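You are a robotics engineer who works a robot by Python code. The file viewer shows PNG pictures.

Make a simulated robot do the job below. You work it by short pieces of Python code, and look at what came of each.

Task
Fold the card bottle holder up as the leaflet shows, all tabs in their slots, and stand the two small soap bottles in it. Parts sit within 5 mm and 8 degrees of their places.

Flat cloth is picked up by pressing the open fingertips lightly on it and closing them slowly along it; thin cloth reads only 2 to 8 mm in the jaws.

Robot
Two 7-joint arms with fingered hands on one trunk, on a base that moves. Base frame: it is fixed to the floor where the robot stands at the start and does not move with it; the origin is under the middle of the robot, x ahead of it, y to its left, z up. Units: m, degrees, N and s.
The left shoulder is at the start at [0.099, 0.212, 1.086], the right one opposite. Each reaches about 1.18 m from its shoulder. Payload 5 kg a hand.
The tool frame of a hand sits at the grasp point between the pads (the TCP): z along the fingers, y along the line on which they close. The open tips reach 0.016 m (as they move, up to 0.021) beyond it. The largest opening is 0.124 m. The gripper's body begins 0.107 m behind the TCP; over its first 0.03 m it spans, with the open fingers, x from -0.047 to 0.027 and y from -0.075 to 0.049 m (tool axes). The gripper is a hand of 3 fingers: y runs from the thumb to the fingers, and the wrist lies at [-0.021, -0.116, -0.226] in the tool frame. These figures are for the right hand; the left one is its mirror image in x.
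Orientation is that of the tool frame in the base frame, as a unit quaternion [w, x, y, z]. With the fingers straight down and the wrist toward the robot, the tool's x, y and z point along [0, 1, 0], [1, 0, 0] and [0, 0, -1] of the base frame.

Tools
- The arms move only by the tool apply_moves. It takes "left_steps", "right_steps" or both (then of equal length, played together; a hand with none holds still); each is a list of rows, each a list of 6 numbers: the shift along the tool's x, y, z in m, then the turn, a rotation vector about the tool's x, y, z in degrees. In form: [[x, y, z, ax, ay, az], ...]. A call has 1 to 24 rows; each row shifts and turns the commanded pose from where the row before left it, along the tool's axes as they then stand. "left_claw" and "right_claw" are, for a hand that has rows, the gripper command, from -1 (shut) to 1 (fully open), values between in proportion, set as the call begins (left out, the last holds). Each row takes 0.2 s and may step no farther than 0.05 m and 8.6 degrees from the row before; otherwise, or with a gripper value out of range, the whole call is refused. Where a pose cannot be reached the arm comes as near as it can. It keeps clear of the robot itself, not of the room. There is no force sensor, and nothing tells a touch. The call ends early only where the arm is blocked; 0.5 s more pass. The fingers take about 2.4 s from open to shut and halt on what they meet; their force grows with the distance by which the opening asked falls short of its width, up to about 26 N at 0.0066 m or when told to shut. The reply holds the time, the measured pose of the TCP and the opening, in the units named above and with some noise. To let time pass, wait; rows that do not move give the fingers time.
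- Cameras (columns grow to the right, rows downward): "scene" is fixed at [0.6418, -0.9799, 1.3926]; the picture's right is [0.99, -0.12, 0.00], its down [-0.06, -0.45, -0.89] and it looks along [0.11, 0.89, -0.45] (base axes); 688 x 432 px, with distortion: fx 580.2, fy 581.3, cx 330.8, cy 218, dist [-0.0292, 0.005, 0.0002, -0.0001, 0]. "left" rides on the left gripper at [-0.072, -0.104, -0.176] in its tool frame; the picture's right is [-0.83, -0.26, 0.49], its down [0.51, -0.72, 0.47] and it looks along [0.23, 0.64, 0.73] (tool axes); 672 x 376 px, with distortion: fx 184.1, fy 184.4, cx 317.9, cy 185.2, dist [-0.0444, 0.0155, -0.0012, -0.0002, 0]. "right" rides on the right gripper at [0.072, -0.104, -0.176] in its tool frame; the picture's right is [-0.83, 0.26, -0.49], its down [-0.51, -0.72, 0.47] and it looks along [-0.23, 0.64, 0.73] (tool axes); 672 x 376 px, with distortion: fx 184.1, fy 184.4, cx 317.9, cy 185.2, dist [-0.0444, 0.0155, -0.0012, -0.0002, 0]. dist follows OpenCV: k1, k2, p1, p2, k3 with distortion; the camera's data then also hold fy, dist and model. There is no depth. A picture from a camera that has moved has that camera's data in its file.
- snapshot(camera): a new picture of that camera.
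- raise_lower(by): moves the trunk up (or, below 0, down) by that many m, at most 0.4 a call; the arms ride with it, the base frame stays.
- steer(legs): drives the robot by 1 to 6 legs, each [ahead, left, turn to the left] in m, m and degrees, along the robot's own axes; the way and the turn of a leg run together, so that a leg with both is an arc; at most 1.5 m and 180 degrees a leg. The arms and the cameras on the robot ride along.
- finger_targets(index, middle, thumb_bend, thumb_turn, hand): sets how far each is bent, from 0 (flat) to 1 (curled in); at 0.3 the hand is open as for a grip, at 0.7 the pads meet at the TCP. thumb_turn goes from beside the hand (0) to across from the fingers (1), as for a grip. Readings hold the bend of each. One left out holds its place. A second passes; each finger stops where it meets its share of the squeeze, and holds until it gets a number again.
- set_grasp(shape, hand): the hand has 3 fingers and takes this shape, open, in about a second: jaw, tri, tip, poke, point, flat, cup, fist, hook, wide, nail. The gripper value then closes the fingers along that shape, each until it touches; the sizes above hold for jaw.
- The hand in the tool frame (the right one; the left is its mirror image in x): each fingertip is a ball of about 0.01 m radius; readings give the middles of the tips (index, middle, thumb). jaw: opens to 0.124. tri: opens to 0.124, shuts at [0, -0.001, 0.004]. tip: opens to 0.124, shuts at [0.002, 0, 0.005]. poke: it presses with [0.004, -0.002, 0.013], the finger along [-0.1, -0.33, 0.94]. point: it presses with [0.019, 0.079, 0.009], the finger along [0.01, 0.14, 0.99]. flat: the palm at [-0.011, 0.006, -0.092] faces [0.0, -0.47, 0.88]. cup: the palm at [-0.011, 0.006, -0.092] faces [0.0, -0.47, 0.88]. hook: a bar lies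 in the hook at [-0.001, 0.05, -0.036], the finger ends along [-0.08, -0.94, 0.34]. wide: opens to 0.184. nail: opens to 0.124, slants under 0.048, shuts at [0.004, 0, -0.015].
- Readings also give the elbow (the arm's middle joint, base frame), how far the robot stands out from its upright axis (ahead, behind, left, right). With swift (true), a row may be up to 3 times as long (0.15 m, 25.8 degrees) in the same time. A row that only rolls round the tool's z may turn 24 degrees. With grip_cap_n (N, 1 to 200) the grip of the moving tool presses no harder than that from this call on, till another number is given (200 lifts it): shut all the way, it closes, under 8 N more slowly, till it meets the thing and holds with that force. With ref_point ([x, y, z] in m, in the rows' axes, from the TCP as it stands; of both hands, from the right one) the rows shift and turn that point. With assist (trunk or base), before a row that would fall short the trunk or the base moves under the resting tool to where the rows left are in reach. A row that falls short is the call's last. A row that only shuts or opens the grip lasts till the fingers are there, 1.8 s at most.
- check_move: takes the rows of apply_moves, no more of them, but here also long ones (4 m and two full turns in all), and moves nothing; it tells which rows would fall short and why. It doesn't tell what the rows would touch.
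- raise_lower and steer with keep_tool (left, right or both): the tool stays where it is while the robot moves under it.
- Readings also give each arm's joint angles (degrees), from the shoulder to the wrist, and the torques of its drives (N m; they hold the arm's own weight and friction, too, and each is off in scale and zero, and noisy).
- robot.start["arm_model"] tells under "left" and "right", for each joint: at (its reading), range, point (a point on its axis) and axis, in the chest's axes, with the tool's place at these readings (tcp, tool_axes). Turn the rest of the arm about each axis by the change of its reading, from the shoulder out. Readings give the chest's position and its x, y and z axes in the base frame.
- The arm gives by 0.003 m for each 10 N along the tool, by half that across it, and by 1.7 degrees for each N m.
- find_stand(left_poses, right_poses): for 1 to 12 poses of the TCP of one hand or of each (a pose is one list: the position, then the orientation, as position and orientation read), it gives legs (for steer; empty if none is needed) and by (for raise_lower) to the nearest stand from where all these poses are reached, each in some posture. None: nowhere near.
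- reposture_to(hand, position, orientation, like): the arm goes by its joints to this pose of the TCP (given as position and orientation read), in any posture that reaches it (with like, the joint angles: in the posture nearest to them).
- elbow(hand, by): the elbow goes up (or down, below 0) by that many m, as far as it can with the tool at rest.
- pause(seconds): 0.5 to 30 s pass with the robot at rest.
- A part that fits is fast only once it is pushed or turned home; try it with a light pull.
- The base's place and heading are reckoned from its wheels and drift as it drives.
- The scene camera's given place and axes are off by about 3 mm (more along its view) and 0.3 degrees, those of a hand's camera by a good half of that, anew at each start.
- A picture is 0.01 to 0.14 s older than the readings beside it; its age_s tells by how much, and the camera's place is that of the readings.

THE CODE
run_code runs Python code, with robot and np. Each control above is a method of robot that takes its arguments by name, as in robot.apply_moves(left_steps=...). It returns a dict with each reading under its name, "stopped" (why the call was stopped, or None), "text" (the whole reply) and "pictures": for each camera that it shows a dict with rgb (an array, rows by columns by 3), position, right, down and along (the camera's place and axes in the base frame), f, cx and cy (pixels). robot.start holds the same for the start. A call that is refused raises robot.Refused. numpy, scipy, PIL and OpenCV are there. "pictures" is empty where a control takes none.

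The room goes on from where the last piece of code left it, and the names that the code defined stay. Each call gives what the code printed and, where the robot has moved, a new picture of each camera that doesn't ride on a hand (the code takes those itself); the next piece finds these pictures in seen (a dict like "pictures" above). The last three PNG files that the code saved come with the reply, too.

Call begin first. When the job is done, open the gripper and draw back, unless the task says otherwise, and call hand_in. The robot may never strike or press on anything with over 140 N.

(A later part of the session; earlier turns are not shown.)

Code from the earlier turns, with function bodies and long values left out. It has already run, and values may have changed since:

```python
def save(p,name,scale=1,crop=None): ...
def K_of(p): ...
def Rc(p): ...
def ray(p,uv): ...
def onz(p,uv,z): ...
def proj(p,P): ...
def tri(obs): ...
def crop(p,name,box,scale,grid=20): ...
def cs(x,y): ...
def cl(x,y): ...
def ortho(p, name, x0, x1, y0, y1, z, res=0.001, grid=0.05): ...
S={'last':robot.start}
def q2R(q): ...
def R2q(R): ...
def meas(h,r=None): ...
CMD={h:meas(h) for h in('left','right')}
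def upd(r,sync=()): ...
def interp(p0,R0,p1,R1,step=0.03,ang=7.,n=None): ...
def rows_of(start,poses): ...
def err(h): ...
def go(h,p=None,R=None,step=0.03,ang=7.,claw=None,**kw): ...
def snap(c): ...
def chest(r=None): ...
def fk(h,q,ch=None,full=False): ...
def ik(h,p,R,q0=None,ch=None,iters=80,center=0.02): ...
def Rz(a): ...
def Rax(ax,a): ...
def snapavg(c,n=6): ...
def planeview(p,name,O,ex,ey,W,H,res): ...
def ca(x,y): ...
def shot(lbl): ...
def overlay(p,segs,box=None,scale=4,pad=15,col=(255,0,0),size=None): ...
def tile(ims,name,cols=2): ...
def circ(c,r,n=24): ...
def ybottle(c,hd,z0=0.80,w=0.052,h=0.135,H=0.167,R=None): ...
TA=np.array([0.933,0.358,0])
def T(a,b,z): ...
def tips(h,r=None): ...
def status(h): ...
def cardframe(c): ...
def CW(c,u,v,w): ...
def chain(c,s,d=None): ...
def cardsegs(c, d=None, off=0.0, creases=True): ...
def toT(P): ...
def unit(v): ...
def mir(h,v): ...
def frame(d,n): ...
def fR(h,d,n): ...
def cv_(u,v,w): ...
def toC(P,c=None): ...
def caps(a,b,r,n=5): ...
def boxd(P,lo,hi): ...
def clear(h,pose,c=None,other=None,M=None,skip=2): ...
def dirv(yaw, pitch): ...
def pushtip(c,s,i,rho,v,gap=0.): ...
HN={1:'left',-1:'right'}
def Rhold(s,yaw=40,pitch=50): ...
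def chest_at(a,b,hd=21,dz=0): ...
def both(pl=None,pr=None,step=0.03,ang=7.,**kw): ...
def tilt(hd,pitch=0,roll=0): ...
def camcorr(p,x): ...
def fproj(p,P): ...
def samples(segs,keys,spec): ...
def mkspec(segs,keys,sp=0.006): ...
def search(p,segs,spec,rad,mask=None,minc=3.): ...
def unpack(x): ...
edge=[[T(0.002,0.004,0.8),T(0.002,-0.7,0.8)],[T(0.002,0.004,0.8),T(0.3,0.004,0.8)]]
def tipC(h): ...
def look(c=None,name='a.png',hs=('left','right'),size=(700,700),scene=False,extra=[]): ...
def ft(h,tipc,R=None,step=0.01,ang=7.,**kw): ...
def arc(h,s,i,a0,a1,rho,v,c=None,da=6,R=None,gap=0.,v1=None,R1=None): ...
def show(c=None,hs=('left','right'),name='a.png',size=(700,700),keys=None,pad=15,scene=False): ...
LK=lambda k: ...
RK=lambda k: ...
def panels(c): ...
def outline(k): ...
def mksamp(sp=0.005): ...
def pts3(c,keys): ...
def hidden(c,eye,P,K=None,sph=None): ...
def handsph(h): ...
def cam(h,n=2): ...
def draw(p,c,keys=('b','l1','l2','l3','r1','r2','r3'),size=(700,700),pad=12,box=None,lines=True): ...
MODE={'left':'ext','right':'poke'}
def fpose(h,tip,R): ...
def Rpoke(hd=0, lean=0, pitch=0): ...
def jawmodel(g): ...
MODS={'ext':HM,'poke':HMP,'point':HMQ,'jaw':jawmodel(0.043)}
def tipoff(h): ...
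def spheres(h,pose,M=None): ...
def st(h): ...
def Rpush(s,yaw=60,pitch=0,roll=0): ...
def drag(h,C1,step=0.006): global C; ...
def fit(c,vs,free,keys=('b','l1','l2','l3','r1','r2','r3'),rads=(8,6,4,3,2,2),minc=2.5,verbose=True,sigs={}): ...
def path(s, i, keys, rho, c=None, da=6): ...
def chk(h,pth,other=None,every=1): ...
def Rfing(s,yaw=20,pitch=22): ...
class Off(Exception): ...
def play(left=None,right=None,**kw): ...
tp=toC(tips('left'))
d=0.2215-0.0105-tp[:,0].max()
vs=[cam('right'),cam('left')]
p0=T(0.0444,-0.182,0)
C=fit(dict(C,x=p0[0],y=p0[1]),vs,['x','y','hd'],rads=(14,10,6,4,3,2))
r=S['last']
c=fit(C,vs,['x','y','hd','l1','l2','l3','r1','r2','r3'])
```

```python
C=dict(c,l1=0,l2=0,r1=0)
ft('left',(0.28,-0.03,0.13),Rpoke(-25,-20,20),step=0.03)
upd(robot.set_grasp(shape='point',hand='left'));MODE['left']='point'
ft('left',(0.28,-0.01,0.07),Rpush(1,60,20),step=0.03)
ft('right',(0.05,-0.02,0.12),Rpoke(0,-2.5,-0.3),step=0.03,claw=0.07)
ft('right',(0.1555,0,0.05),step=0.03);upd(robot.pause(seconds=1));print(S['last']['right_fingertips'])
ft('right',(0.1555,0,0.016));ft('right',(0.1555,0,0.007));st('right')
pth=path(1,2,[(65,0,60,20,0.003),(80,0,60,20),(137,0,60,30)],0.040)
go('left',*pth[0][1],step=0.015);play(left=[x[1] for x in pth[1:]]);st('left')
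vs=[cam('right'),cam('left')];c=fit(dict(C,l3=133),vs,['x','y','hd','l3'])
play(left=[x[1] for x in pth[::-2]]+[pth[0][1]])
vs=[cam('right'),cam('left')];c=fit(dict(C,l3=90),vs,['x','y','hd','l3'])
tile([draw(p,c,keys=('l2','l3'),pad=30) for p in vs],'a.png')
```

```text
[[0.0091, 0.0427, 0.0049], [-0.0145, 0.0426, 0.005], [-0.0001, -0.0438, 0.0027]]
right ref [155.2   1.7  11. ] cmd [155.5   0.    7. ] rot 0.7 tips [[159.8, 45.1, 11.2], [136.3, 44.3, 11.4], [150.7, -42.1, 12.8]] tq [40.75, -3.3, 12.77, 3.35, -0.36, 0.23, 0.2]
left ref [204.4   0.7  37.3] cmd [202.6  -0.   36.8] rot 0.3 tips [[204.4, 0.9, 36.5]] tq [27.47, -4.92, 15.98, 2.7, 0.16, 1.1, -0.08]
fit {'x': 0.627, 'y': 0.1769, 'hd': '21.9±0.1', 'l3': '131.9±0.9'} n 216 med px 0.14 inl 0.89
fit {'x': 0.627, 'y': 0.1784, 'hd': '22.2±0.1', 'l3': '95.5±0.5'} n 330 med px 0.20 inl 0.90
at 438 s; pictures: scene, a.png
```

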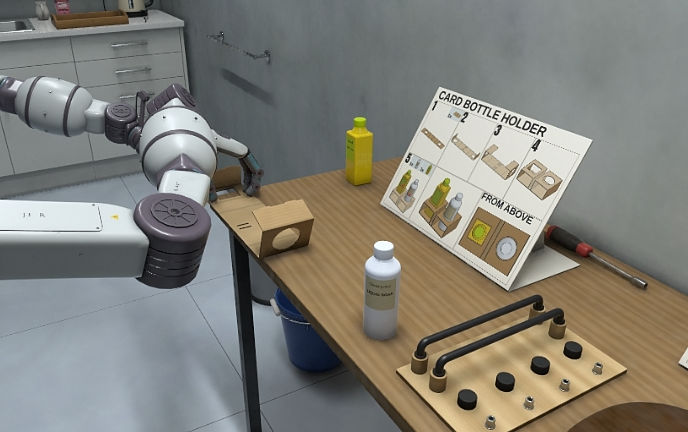

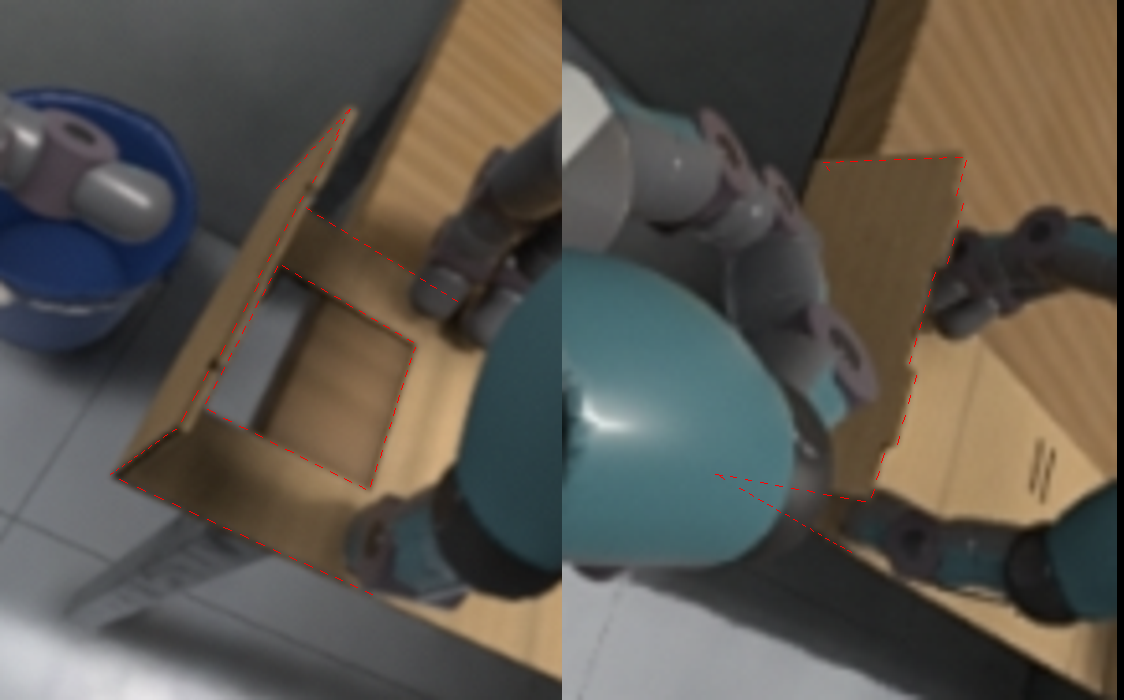

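```python
C=dict(c);print(toT([C['x'],C['y'],0]))
both((CMD['left'][0]+cv_(0.04,-0.02,0.0),CMD['left'][1]),(CMD['right'][0]+cv_(-0.005,0,0.05),CMD['right'][1]),step=0.012)
ft('right',(0.06,-0.08,0.14),step=0.03,claw=1)
MODE['right']='fing'
hp=fpose('right',CW(C,0.109,-0.022,0.0105),Rfing(1,20,20))
pth=path(1,1,[(-12,-0.040,55,0),(30,-0.040,55,0),(60,-0.040,55,5),(100,-0.040,60,15)],0.066,da=5)
print((toC(spheres('right',hp)[0][:2])*1000).round(1).tolist(),clear('right',hp,dict(C,l2=100),pth[-1][1]));chk('left',pth,hp,4)
ft('right',(0.07,-0.11,0.09),hp[1],step=0.03,ang=8)
ft('right',(0.109,-0.022,0.035),step=0.02)
ft('left',(0.29,-0.06,-0.028),pth[0][1][1],step=0.02)
vs=[cam('right'),cam('left')];c=fit(C,vs,['x','y','hd','l3'])
tile([overlay(p,list(cardsegs(C).values())+edge,box=(0,0,672,376),scale=1.5) for p in vs],'a.png',1)
```

```text
[ 0.0501 -0.1875  0.    ]
[[120.6, -26.8, 10.5], [97.5, -17.0, 11.1]] {'table': 15.2, 'tiptable': 2.8, 'white': 454.0, 'card': 9.9, 'hand': 26.8}
{'l2': -12, 'l3': 95, 'r3': 90, 'r2': 68} {'table': 20.6, 'tiptable': 1.5, 'white': 618.3, 'card': -3.3, 'hand': 71.7}
{'l2': 7, 'l3': 95, 'r3': 90, 'r2': 68} {'table': 25.8, 'tiptable': 6.7, 'white': 623.0, 'card': 2.7, 'hand': 70.5}
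{'l2': 25, 'l3': 95, 'r3': 90, 'r2': 68} {'table': 28.7, 'tiptable': 14.1, 'white': 621.2, 'card': 8.3, 'hand': 67.5}
{'l2': 45, 'l3': 95, 'r3': 90, 'r2': 68} {'table': 36.8, 'tiptable': 30.0, 'white': 611.9, 'card': 13.3, 'hand': 60.6}
{'l2': 65, 'l3': 95, 'r3': 90, 'r2': 68} {'table': 46.3, 'tiptable': 46.3, 'white': 595.7, 'card': 16.9, 'hand': 49.9}
{'l2': 85, 'l3': 95, 'r3': 90, 'r2': 68} {'table': 57.2, 'tiptable': 56.6, 'white': 574.8, 'card': 18.8, 'hand': 37.5}
fit {'x': 0.624, 'y': 0.1784, 'hd': '22.2±0.3', 'l3': '93.0±1.2'} n 327 med px 0.36 inl 0.68
at 448 s; pictures: scene, a.png
```

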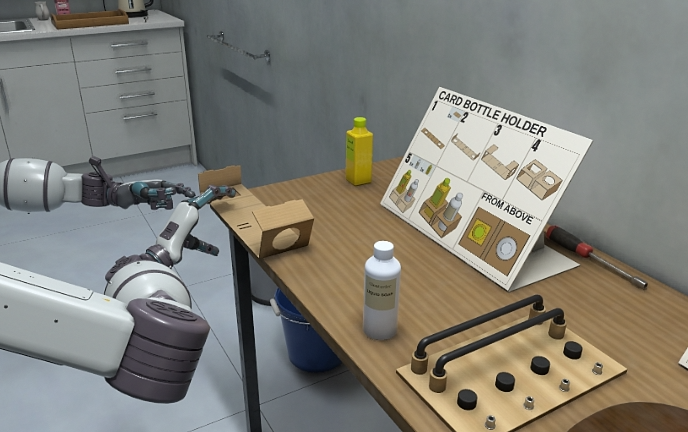

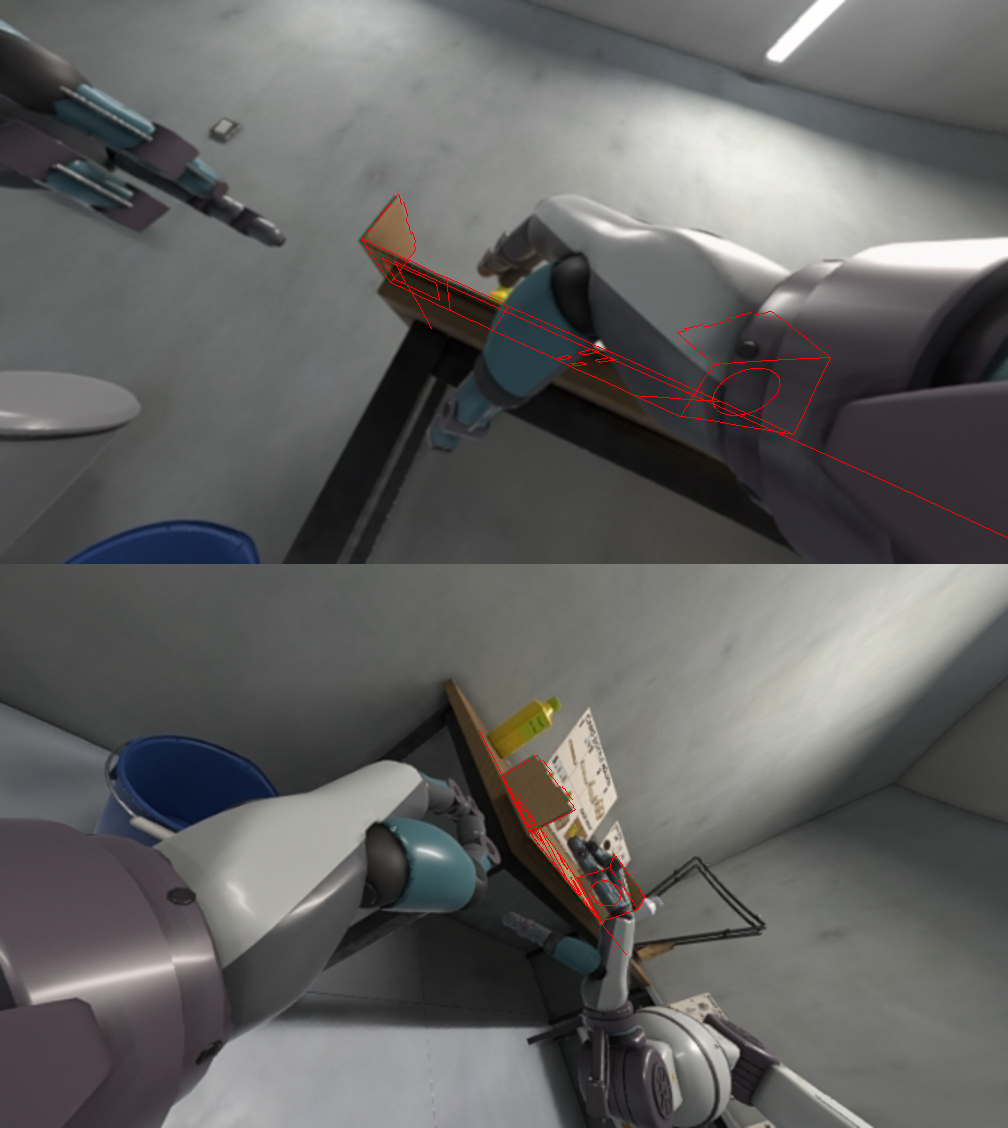

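```python
def tw(h): r=S['last'];print(h,(toC(tips(h))[:2]*1000).round(1).tolist(),r[h+'_joint torques'])
ft('right',(0.109,-0.022,0.016));tw('right');ft('right',(0.109,-0.022,0.004),step=0.005);tw('right')
ft('left',(0.211,-0.041,-0.027),step=0.015);st('left')
pth=path(1,1,[(-12,-0.041,55,0),(30,-0.041,55,0),(55,-0.041,55,5)],0.069,da=5)
play(left=[x[1] for x in pth[1:]]);st('left');tw('right')
vs=[cam('right'),cam('left')];c=fit(dict(C,l2=52),vs,['x','y','hd','l1','l2'],keys=('l1','l2','l3','r2','r3','b'))
ims=[draw(p,c,keys=('l1','l2','l3'),pad=25) for p in vs]
if abs(c['l1']+c['l2']-53)<8:
    pth=path(1,1,[(55,-0.041,55,5),(100,-0.040,60,15)],0.067,da=5)
    play(left=[x[1] for x in pth[1:]]);st('left');tw('right')
    vs=[cam('right'),cam('left')];c=fit(dict(C,l2=96),vs,['x','y','hd','l1','l2'],keys=('l1','l2','l3','r2','r3','b'))
    ims+=[draw(p,c,keys=('l1','l2','l3'),pad=25) for p in vs]
tile(ims,'a.png')
```

```text
right [[121.0, -26.4, 17.1], [98.8, -18.1, 20.3]] [37.82, -1.42, 15.37, 6.53, -1.44, -0.59, 0.43]
right [[119.9, -28.1, 10.0], [98.2, -18.4, 9.9]] [33.32, -0.56, 12.86, 5.66, -0.21, -0.14, 0.28]
left ref [208.7 -43.2 -29.2] cmd [211. -41. -27.] rot 0.2 tips [[208.9, -42.5, -30.5]] tq [18.9, 19.54, 13.43, 10.66, 0.4, 0.7, -0.15]
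left ref [193.3 -42.2  47.6] cmd [193.2 -41.   49.1] rot 0.5 tips [[194.3, -40.7, 46.6]] tq [20.4, 21.05, 15.51, 9.09, 0.26, 0.96, -0.36]
right [[119.8, -27.2, 10.0], [96.4, -17.7, 10.6]] [31.54, 1.49, 10.46, 5.9, 0.54, 0.5, 0.08]
fit {'x': 0.623, 'y': 0.18, 'hd': '21.8±0.1', 'l1': '1.9±0.4', 'l2': '52.0±0.7'} n 340 med px 0.54 inl 0.68
left ref [144.2 -41.1  68.4] cmd [144.2 -40.   68.2] rot 0.2 tips [[144.1, -41.1, 68.1]] tq [23.07, 15.84, 16.4, 6.85, 0.28, 1.62, -0.75]
right [[120.3, -26.5, 8.4], [96.9, -17.1, 9.0]] [32.42, 0.95, 10.79, 5.83, 0.26, 0.26, 0.0]
fit {'x': 0.6262, 'y': 0.1775, 'hd': '22.1±0.2', 'l1': '1.4±0.5', 'l2': '94.0±0.6'} n 279 med px 0.30 inl 0.84
at 457 s; pictures: scene, a.png
```

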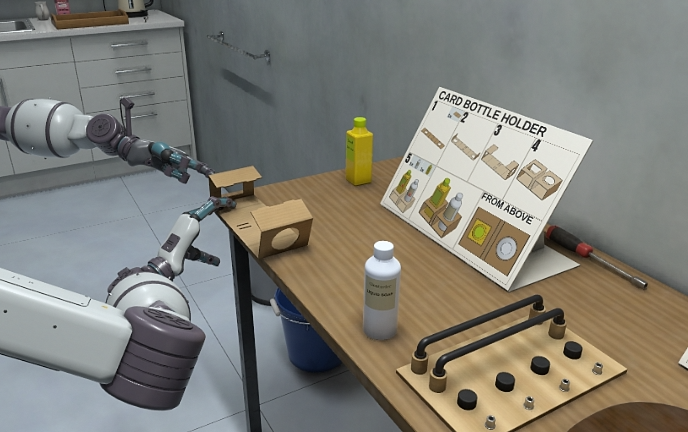

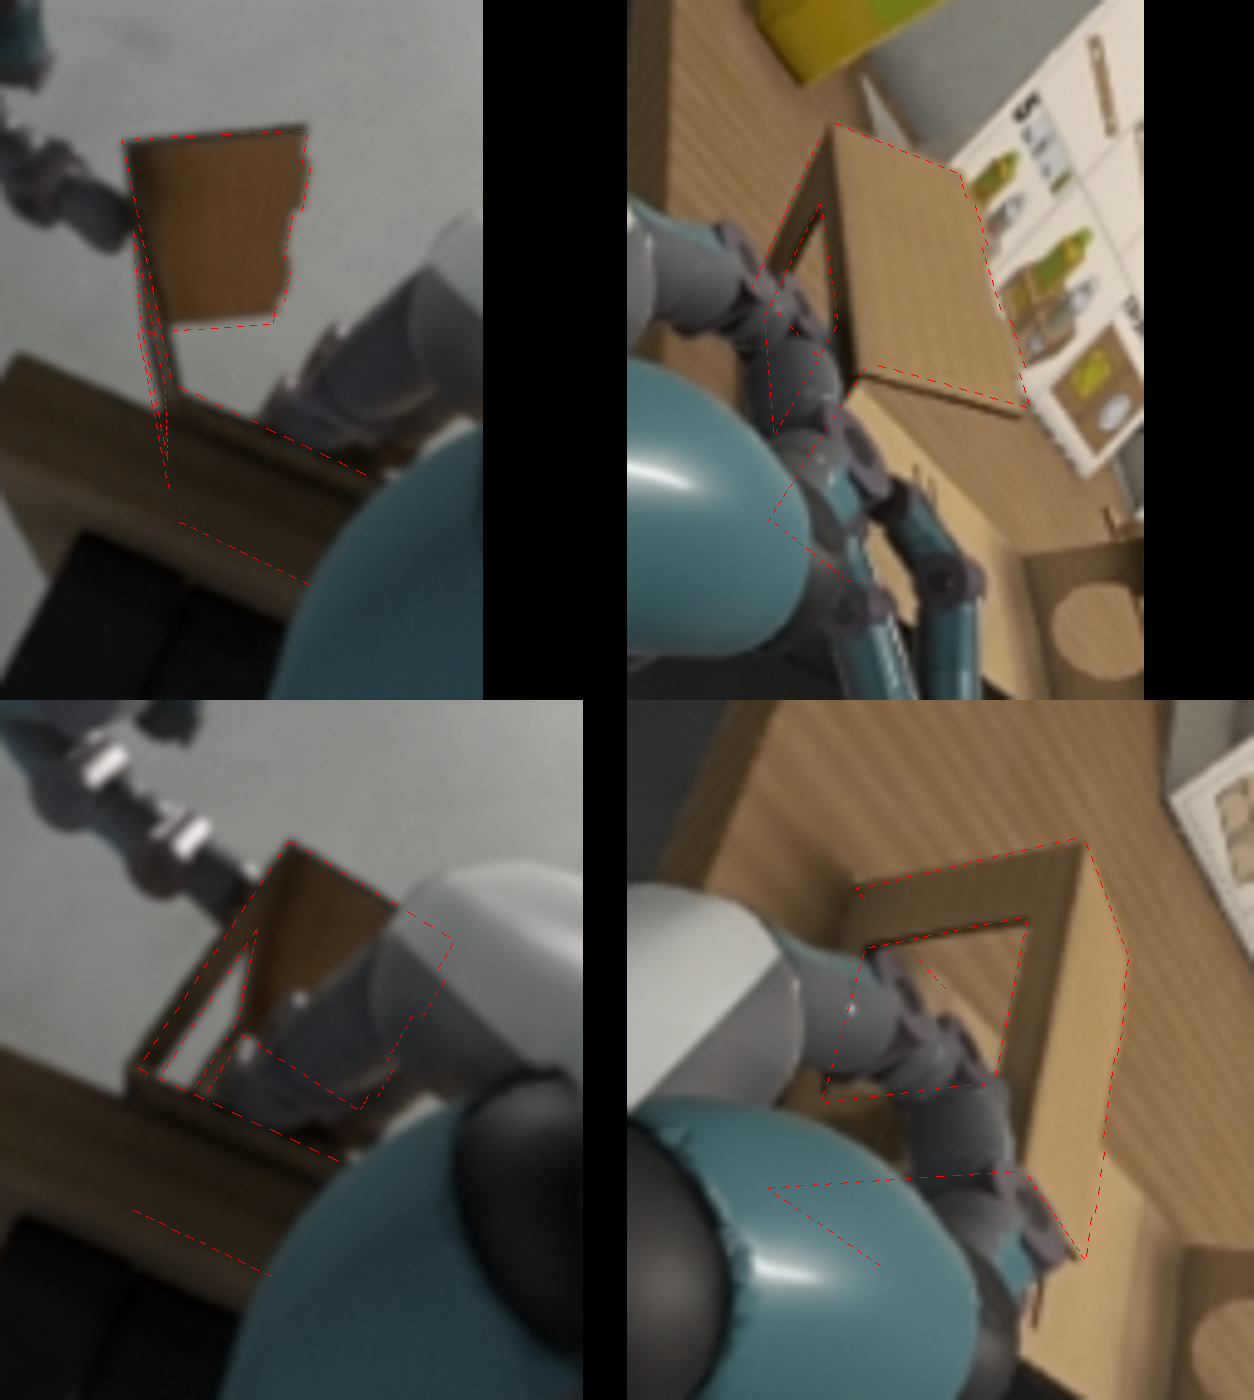

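```python
pth=path(1,1,[(100,-0.040,60,15),(45,-0.041,55,10,0.003)],0.067,da=7)
play(left=[x[1] for x in pth[1:]])
ft('left',(0.25,-0.07,0.08),step=0.02)
ft('right',(0.107,-0.022,0.03),step=0.008);ft('right',(0.05,-0.06,0.05),step=0.02);ft('right',(0.0,-0.10,0.10),step=0.02)
MODE['right']='jaw'
ft('right',(-0.10,-0.02,0.17),Rpoke(15,0,25),step=0.03)
ft('left',(0.20,-0.02,0.16),Rpush(1,45,35),step=0.03)
vs=[cam('right',3),cam('left',3)];C=fit(dict(C,l2=64),vs,['x','y','hd','l1','l2','l3','r1','r2','r3']);print(toT([C['x'],C['y'],0]))
tile([draw(p,C) for p in vs],'a.png')
```

```text
fit {'x': 0.626, 'y': 0.18, 'hd': '21.5±0.1', 'l1': '-0.4±0.8', 'l2': '62.1±1.1', 'l3': '93.2±1.2', 'r1': '1.2±1.0', 'r2': '67.0±1.4', 'r3': '88.0±1.6'} n 515 med px 0.27 inl 0.89
[ 0.0498 -0.1856  0.    ]
at 469 s; pictures: scene, a.png
```

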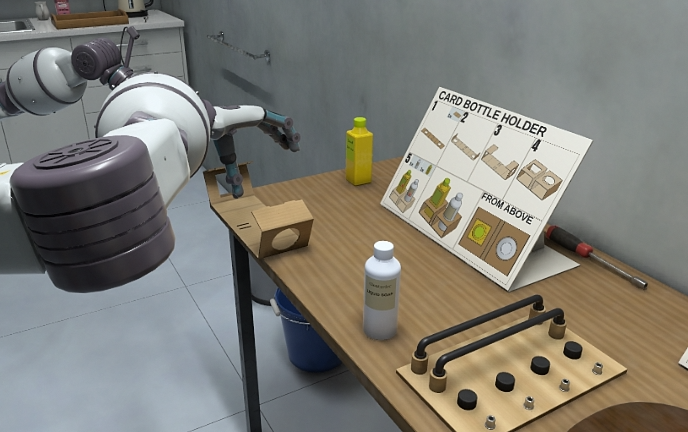

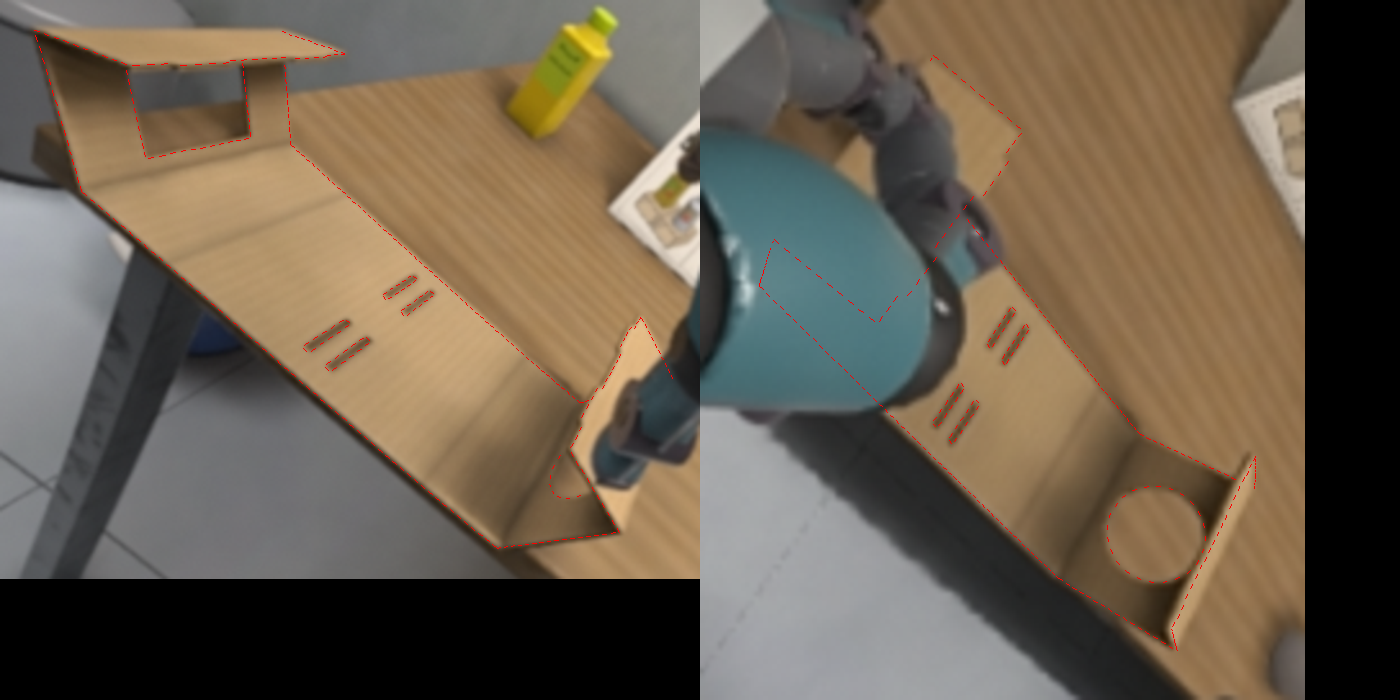

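```python
C.update(l1=0,r1=0)
def path4(s,keys,rho,c=None,da=5):
    # keys: (th1,th2,v,yaw,pitch[,gap])
    out=[];h=HN[s];c=dict(c or C);k='l' if s>0 else 'r'
    keys=[np.array(list(x)+[0]*(6-len(x)),float) for x in keys]
    for A,B_ in zip(keys,keys[1:]):
        n=max(1,int(np.ceil(max(abs(B_[0]+B_[1]-A[0]-A[1])/da,abs(B_[2]-A[2])/0.01,abs(B_[3]-A[3])/5,abs(B_[4]-A[4])/5))))
        for j in range(0 if not out else 1,n+1):
            a,b,v,yw,pi,g=A+(B_-A)*j/n;c[k+'1']=a;c[k+'2']=b;out.append((dict(c),fpose(h,pushtip(c,s,1,rho,v,g),Rpush(s,yw,pi))))
    return out
MODS['jaw']=jawmodel(0.036)
hp=fpose('right',CW(C,-0.058,-0.003,0.0105),Rpoke(0,-2.5,-0.3))
pth=path4(1,[(0,52,-0.04,65,0),(0,62,-0.04,65,0),(10,72,-0.04,65,0),(45,82,-0.04,65,18),(70,88,-0.04,65,38),(80,88,-0.04,65,45),(90,90,-0.04,65,50)],0.062)
chk('left',pth,hp,3);print(clear('right',hp,pth[-1][0],skip=7),clear('right',hp,dict(C,l1=90,l2=62),skip=7),ik('left',*pth[-1][1]))
ft('left',(0.24,-0.06,0.10),Rpush(1,65,10),step=0.03)
go('left',*pth[0][1],step=0.02)
ft('right',(-0.045,-0.003,0.15),hp[1],step=0.03,claw=-0.15);upd(robot.pause(seconds=1.5));print(S['last']['right_fingertips'])
ft('right',(-0.058,-0.003,0.04),step=0.025)
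vs=[cam('right',3),cam('left',3)];c=fit(C,vs,['x','y','hd','l2','l3'])
tile([draw(p,c) for p in vs],'a.png')
```

```text
{'l2': 52, 'l3': 93, 'r3': 88, 'r2': 67} {'table': 37.0, 'tiptable': 32.9, 'white': 606.7, 'card': 15.5, 'hand': 196.8}
{'l1': 2, 'l2': 64, 'l3': 93, 'r3': 88, 'r2': 67} {'table': 34.6, 'tiptable': 46.2, 'white': 594.5, 'card': 18.0, 'hand': 179.4}
{'l1': 10, 'l2': 72, 'l3': 93, 'r3': 88, 'r2': 67} {'table': 39.5, 'tiptable': 60.9, 'white': 579.1, 'card': 19.2, 'hand': 159.2}
{'l1': 22, 'l2': 75, 'l3': 93, 'r3': 88, 'r2': 67} {'table': 59.7, 'tiptable': 75.4, 'white': 559.9, 'card': 19.2, 'hand': 136.8}
{'l1': 33, 'l2': 79, 'l3': 93, 'r3': 88, 'r2': 67} {'table': 72.7, 'tiptable': 84.6, 'white': 538.3, 'card': 18.1, 'hand': 116.3}
{'l1': 45, 'l2': 82, 'l3': 93, 'r3': 88, 'r2': 67} {'table': 82.4, 'tiptable': 88.2, 'white': 515.6, 'card': 16.2, 'hand': 86.8}
{'l1': 56, 'l2': 85, 'l3': 93, 'r3': 88, 'r2': 67} {'table': 90.6, 'tiptable': 87.1, 'white': 495.4, 'card': 14.6, 'hand': 56.1}
{'l1': 66, 'l2': 87, 'l3': 93, 'r3': 88, 'r2': 67} {'table': 87.5, 'tiptable': 81.6, 'white': 476.1, 'card': 13.1, 'hand': 29.4}
{'l1': 80, 'l2': 88, 'l3': 93, 'r3': 88, 'r2': 67} {'table': 80.4, 'tiptable': 71.8, 'white': 455.6, 'card': 11.7, 'hand': 1.4}
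{'l1': 90, 'l2': 90, 'l3': 93, 'r3': 88, 'r2': 67} {'table': 70.0, 'tiptable': 60.0, 'white': 442.1, 'card': 9.7, 'hand': -17.6}
{'table': 10.7, 'tiptable': 1.9, 'white': 315.2, 'card': 7.9} {'table': 10.7, 'tiptable': 1.9, 'white': 315.2, 'card': 7.9} (array([ 93.551 ,  44.5854, -44.381 , 115.0656,  80.8566, -82.5394, 142.7528]), np.float64(1.3474436172955476e-05), np.float64(0.0035080241449640254))
[[0.0077, 0.0346, 0.0049], [-0.0151, 0.0364, 0.0054], [0.0001, -0.0367, 0.0024]]
fit {'x': 0.6268, 'y': 0.178, 'hd': '21.8±0.1', 'l2': '61.0±0.4', 'l3': '92.5±0.5'} n 508 med px 0.24 inl 0.88
at 477 s; pictures: scene, a.png
```

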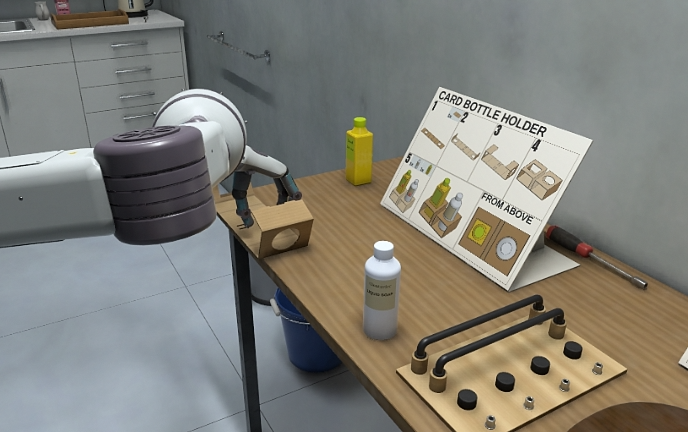

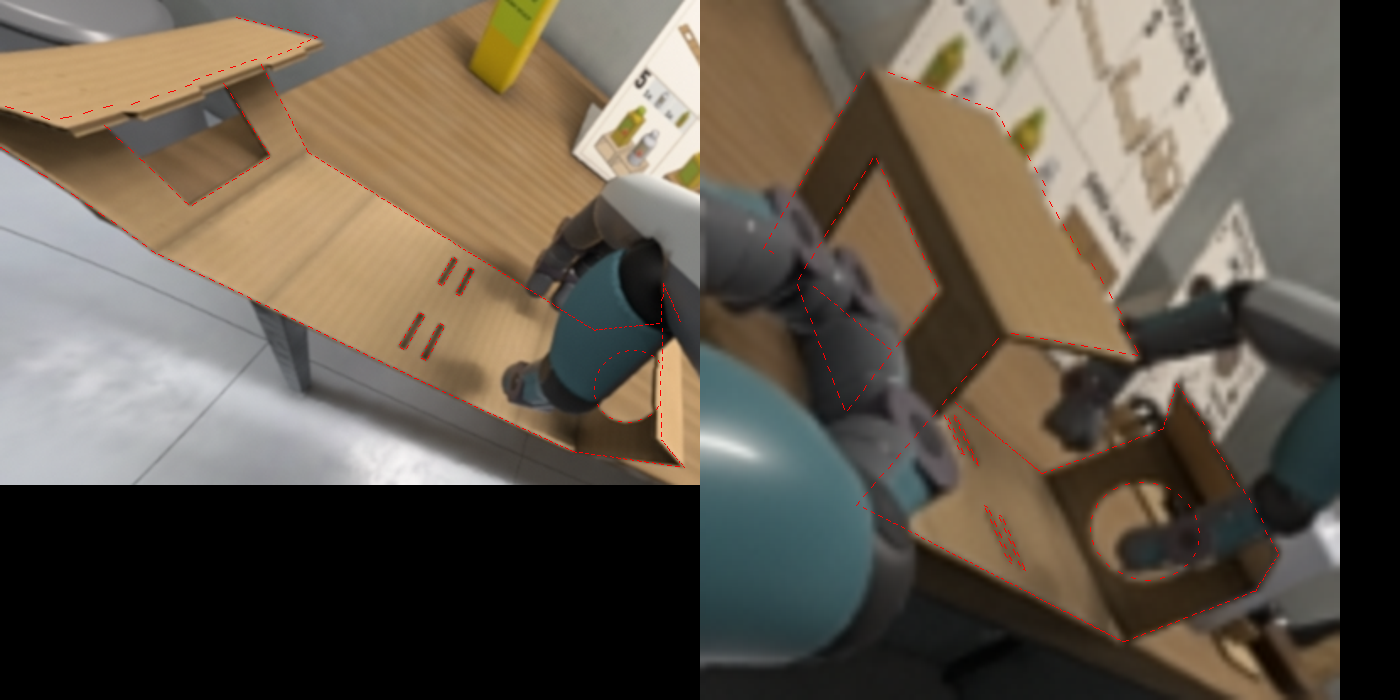

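```python
C=dict(c)
for v in(-0.04,0.04):
  for yw in(75,90,100):
    for pi in(35,50):
      for hd,uu in((0,-0.058),(15,-0.055)):
        hp=fpose('right',CW(C,uu,-0.003,0.0105),Rpoke(hd,-2.5,-0.3))
        cc,pp=path4(1,[(90,90,v,yw,pi),(90,91,v,yw,pi)],0.062)[0]
        q,e1,e2=ik('left',*pp)
        print(v,yw,pi,hd,{k:x for k,x in clear('left',pp,cc,hp).items() if k in('card','hand')},q.round(),round(e1,3))
```

```text
-0.04 75 35 0 {'card': 4.8, 'hand': 17.2} [ 89.  52. -46. 112.  96. -64. 128.] 0.0
-0.04 75 35 15 {'card': 4.8, 'hand': 46.1} [ 89.  52. -46. 112.  96. -64. 128.] 0.0
-0.04 75 50 0 {'card': 9.4, 'hand': -3.7} [ 97.  45. -48. 110.  89. -82. 143.] 0.0
-0.04 75 50 15 {'card': 9.4, 'hand': 25.2} [ 97.  45. -48. 110.  89. -82. 143.] 0.0
-0.04 90 35 0 {'card': 4.4, 'hand': 28.5} [ 95.  47. -48. 101. 110. -75. 134.] 0.0
-0.04 90 35 15 {'card': 4.4, 'hand': 54.1} [ 95.  47. -48. 101. 110. -75. 134.] 0.0
-0.04 90 50 0 {'card': 9.2, 'hand': 13.6} [101.  42. -50. 101. 100. -87. 143.] 0.0
-0.04 90 50 15 {'card': 9.2, 'hand': 36.8} [101.  42. -50. 101. 100. -87. 143.] 0.0
-0.04 100 35 0 {'card': 4.7, 'hand': 36.9} [ 99.  43. -50.  92. 117. -84. 140.] 0.0
-0.04 100 35 15 {'card': 4.7, 'hand': 62.6} [ 99.  43. -50.  92. 117. -84. 140.] 0.0
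-0.04 100 50 0 {'card': 9.4, 'hand': 20.2} [104.  40. -52.  94. 105. -92. 145.] 0.0
-0.04 100 50 15 {'card': 9.4, 'hand': 43.3} [104.  40. -52.  94. 105. -92. 145.] 0.0
0.04 75 35 0 {'card': 4.8, 'hand': 54.4} [ 95.  46. -49.  99.  98. -67. 121.] 0.0
0.04 75 35 15 {'card': 4.8, 'hand': 36.7} [ 95.  46. -49.  99.  98. -67. 121.] 0.0
0.04 75 50 0 {'card': 9.4, 'hand': 52.3} [102.  40. -51.  96.  90. -82. 135.] 0.0
0.04 75 50 15 {'card': 9.4, 'hand': 36.7} [102.  40. -51.  96.  90. -82. 135.] 0.0
0.04 90 35 0 {'card': 4.4, 'hand': 54.4} [100.  41. -51.  86. 111. -79. 127.] 0.0
0.04 90 35 15 {'card': 4.4, 'hand': 36.7} [100.  41. -51.  86. 111. -79. 127.] 0.0
0.04 90 50 0 {'card': 9.2, 'hand': 54.4} [106.  37. -53.  86.  99. -89. 136.] 0.0
0.04 90 50 15 {'card': 9.2, 'hand': 36.7} [106.  37. -53.  86.  99. -89. 136.] 0.0
0.04 100 35 0 {'card': 4.7, 'hand': 54.4} [105.  36. -53.  75. 116. -88. 133.] 0.0
0.04 100 35 15 {'card': 4.7, 'hand': 36.7} [105.  36. -53.  75. 116. -88. 133.] 0.0
0.04 100 50 0 {'card': 9.4, 'hand': 54.4} [109.  34. -55.  79. 104. -94. 137.] 0.0
0.04 100 50 15 {'card': 9.4, 'hand': 36.7} [109.  34. -55.  79. 104. -94. 137.] 0.0
at 477 s; pictures: none, as the robot has not moved
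```

```python
ft('right',(-0.058,-0.003,0.016));ft('right',(-0.058,-0.003,0.006),step=0.005);st('right')
hp=CMD['right']
pth=path4(1,[(0,50,0.041,80,8),(0,62,0.041,80,8),(10,72,0.041,80,8),(45,82,0.041,80,20)],0.062)
chk('left',pth,hp,3)
go('left',CMD['left'][0]+cv_(0.015,0,0.01),step=0.02)
go('left',pth[0][1][0]+cv_(0.015,0,0.005),pth[0][1][1],step=0.02)
play(left=[x[1] for x in pth]);st('left');st('right')
vs=[cam('right',3),cam('left',3)];c=fit(pth[-1][0],vs,['x','y','hd','l1','l2','l3'],keys=('b','l1','l2','l3','r1'))
tile([draw(p,c,keys=('b','l1','l2','l3')) for p in vs],'a.png')
```

```text
right ref [-57.6  -2.   11.8] cmd [-58.  -3.   6.] rot 0.5 tips [[-53.9, 32.7, 11.5], [-77.4, 34.3, 11.9], [-61.7, -38.8, 14.0]] tq [36.95, -1.73, 12.58, -1.49, 0.01, 0.24, 0.03]
{'l2': 50, 'l3': 93, 'r3': 88, 'r2': 67} {'table': 34.2, 'tiptable': 31.2, 'white': 604.6, 'card': 16.0, 'hand': 219.7}
{'l2': 62, 'l3': 93, 'r3': 88, 'r2': 67} {'table': 39.9, 'tiptable': 39.6, 'white': 595.4, 'card': 17.9, 'hand': 208.4}
{'l1': 8, 'l2': 70, 'l3': 93, 'r3': 88, 'r2': 67} {'table': 52.0, 'tiptable': 55.6, 'white': 581.0, 'card': 19.2, 'hand': 190.7}
{'l1': 18, 'l2': 74, 'l3': 93, 'r3': 88, 'r2': 67} {'table': 65.4, 'tiptable': 70.2, 'white': 563.0, 'card': 19.2, 'hand': 170.6}
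{'l1': 29, 'l2': 78, 'l3': 93, 'r3': 88, 'r2': 67} {'table': 74.4, 'tiptable': 81.5, 'white': 542.1, 'card': 18.2, 'hand': 148.5}
{'l1': 41, 'l2': 81, 'l3': 93, 'r3': 88, 'r2': 67} {'table': 80.5, 'tiptable': 87.5, 'white': 519.5, 'card': 16.3, 'hand': 125.5}
left ref [99.2 40.6 94.1] cmd [100.   41.   96.2] rot 0.3 tips [[99.2, 41.2, 91.5]] tq [38.0, 9.33, 15.05, 7.21, 0.58, 1.46, -0.17]
right ref [-57.8  -2.2  11.9] cmd [-58.  -3.   6.] rot 0.7 tips [[-53.6, 33.6, 11.0], [-77.6, 34.1, 12.0], [-60.2, -40.0, 12.2]] tq [38.7, -1.56, 13.53, -1.68, -0.05, 0.14, 0.0]
fit {'x': 0.6291, 'y': 0.1752, 'hd': '21.8±0.1', 'l1': '39.5±1.1', 'l2': '85.6±1.3', 'l3': '92.8±2.3'} n 123 med px 0.13 inl 0.80
at 486 s; pictures: scene, a.png
```

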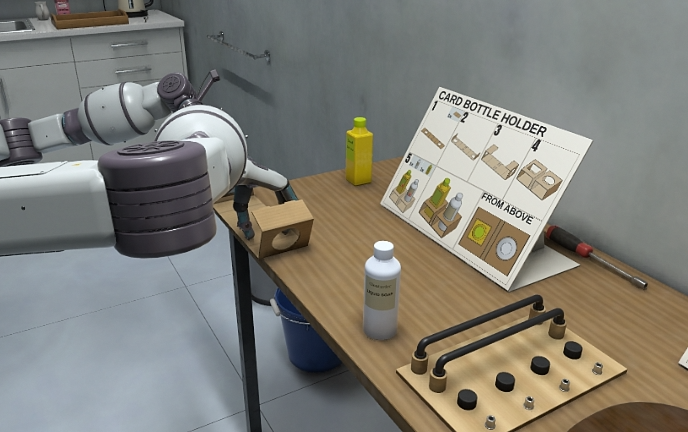

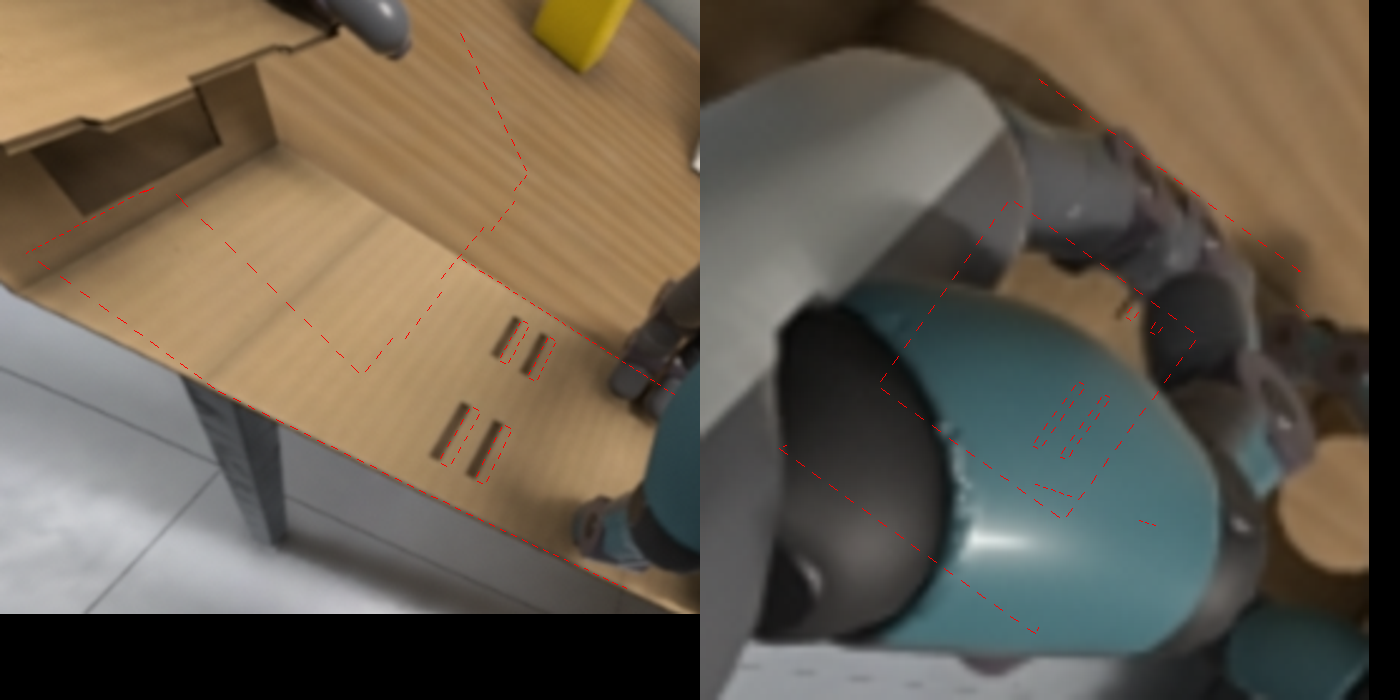

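```python
c=fit(dict(C,l2=70),vs[:1],['x','y','hd','l1','l2','l3'],keys=('b','l1','l2','l3','r1'),rads=(14,10,6,4,3,2));ims=[draw(vs[0],c,keys=('b','l1','l2','l3'))]
go('left',CMD['left'][0]+cv_(0,0,0.05),step=0.015)
go('left',CMD['left'][0]+cv_(0.14,-0.06,0.0),step=0.03)
vs=[cam('right',3),cam('left',3)];c=fit(dict(c,l2=c['l2']-3),vs,['x','y','hd','l1','l2','l3'],keys=('b','l1','l2','l3','r1'),rads=(14,10,6,4,3,2))
tile(ims+[draw(p,c,keys=('b','l1','l2','l3')) for p in vs],'a.png')
```

```text
fit {'x': 0.6274, 'y': 0.1792, 'hd': '21.7±0.1', 'l1': '-1.8±0.6', 'l2': '75.8±1.3', 'l3': '83.9±2.1'} n 189 med px 0.10 inl 0.94
fit {'x': 0.627, 'y': 0.1773, 'hd': '21.6±0.1', 'l1': '-1.9±0.4', 'l2': '66.3±0.8', 'l3': '91.6±0.9'} n 298 med px 0.24 inl 0.95
at 490 s; pictures: scene, a.png
```

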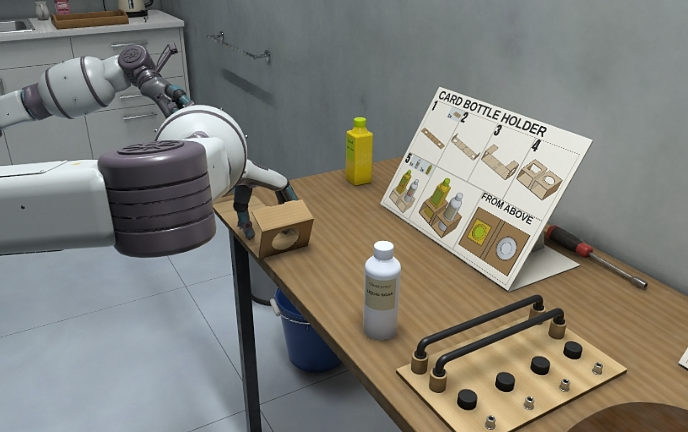

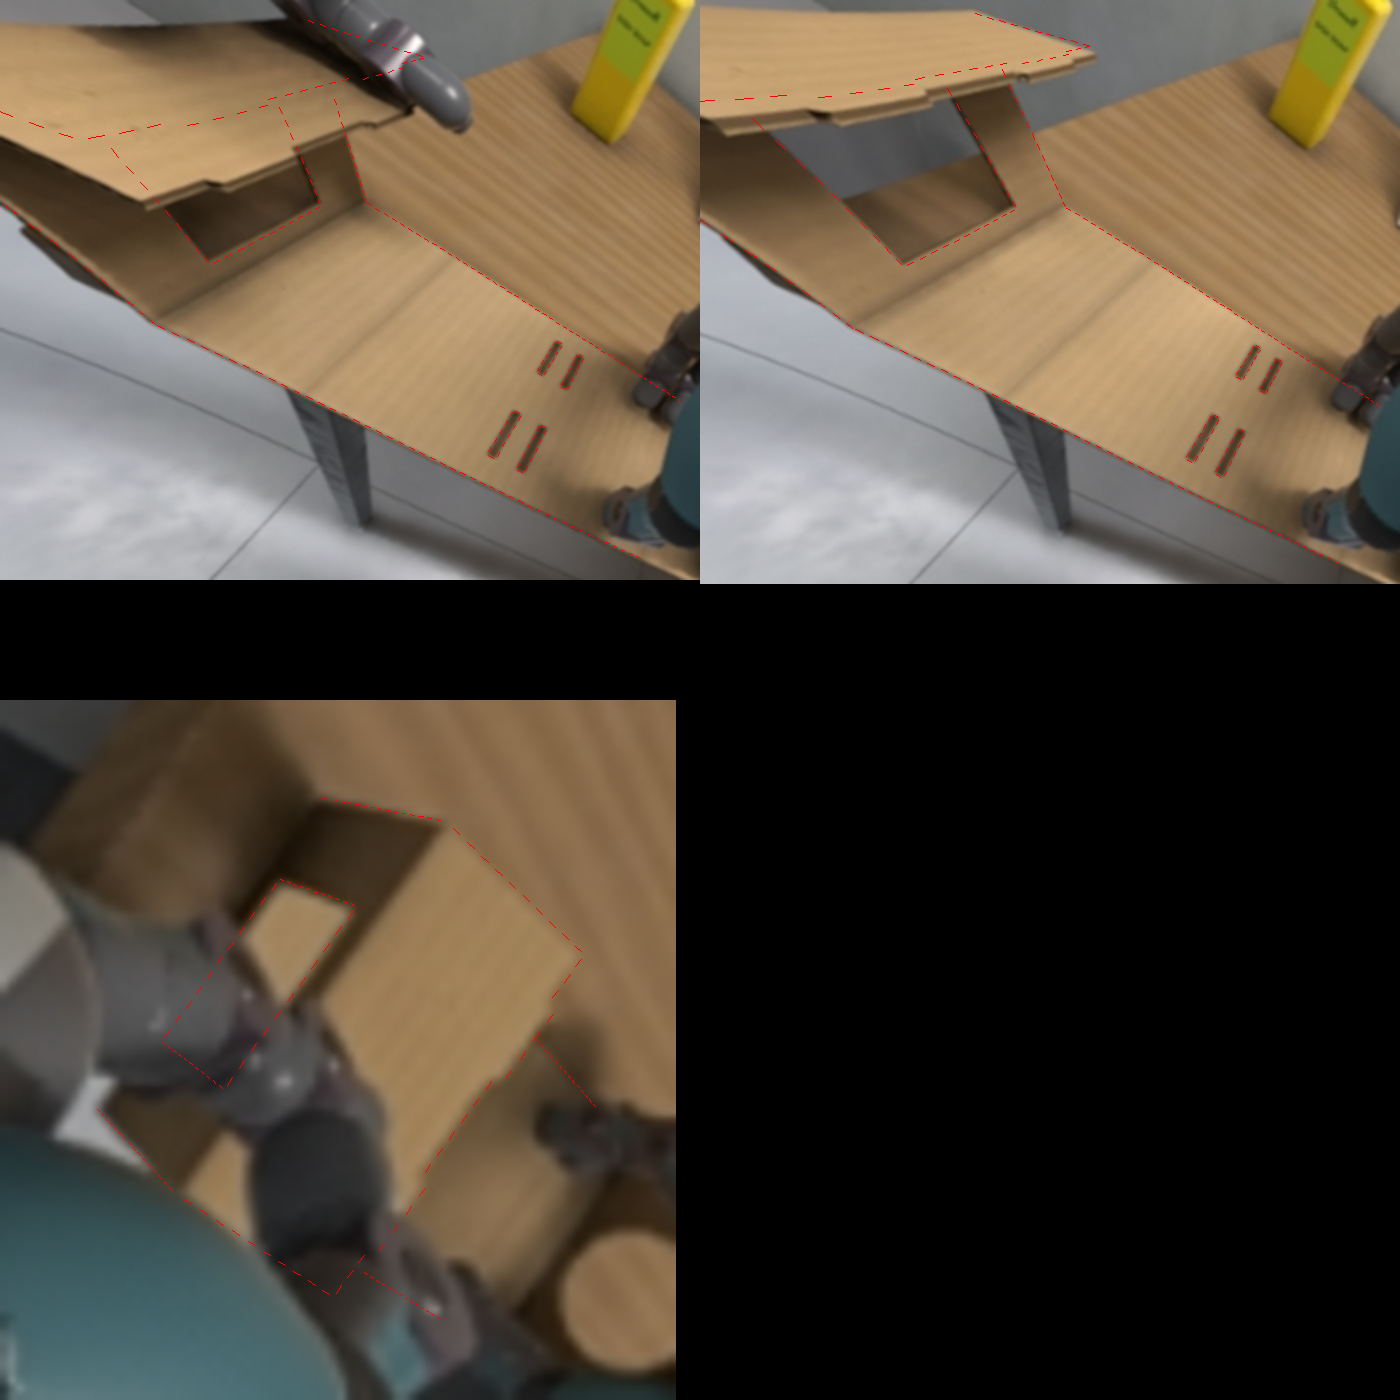

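```python
C=dict(C,x=c['x'],y=c['y'],hd=c['hd'],l1=0,l2=65,l3=94)
ft('right',(-0.058,-0.003,0.025),step=0.01);ft('right',(-0.005,0.008,0.025),step=0.02)
ft('right',(-0.005,0.008,0.016));ft('right',(-0.005,0.008,0.008),step=0.005)
go('right',CMD['right'][0]-0.019*TA,step=0.004);st('right')
p0=T(0.034,-0.187,0)
vs=[cam('right',3),cam('left',3)];C=fit(dict(C,x=p0[0],y=p0[1]),vs,['x','y','hd','l2','l3'],rads=(14,10,6,4,3,2));print(toT([C['x'],C['y'],0]))
tile([draw(p,C,keys=('b','l1','l2','l3')) for p in vs],'a.png')
```

```text
right ref [ -5.6 -11.2  11.1] cmd [ -4.8 -11.    8. ] rot 0.6 tips [[-2.6, 24.7, 10.6], [-25.4, 25.1, 11.1], [-9.1, -48.6, 11.8]] tq [38.93, -2.15, 14.73, -0.13, 0.06, 0.04, 0.14]
fit {'x': 0.6133, 'y': 0.1726, 'hd': '21.9±0.1', 'l2': '64.8±0.5', 'l3': '93.4±0.9'} n 267 med px 0.26 inl 0.88
[ 0.0353 -0.188   0.    ]
at 494 s; pictures: scene, a.png
```

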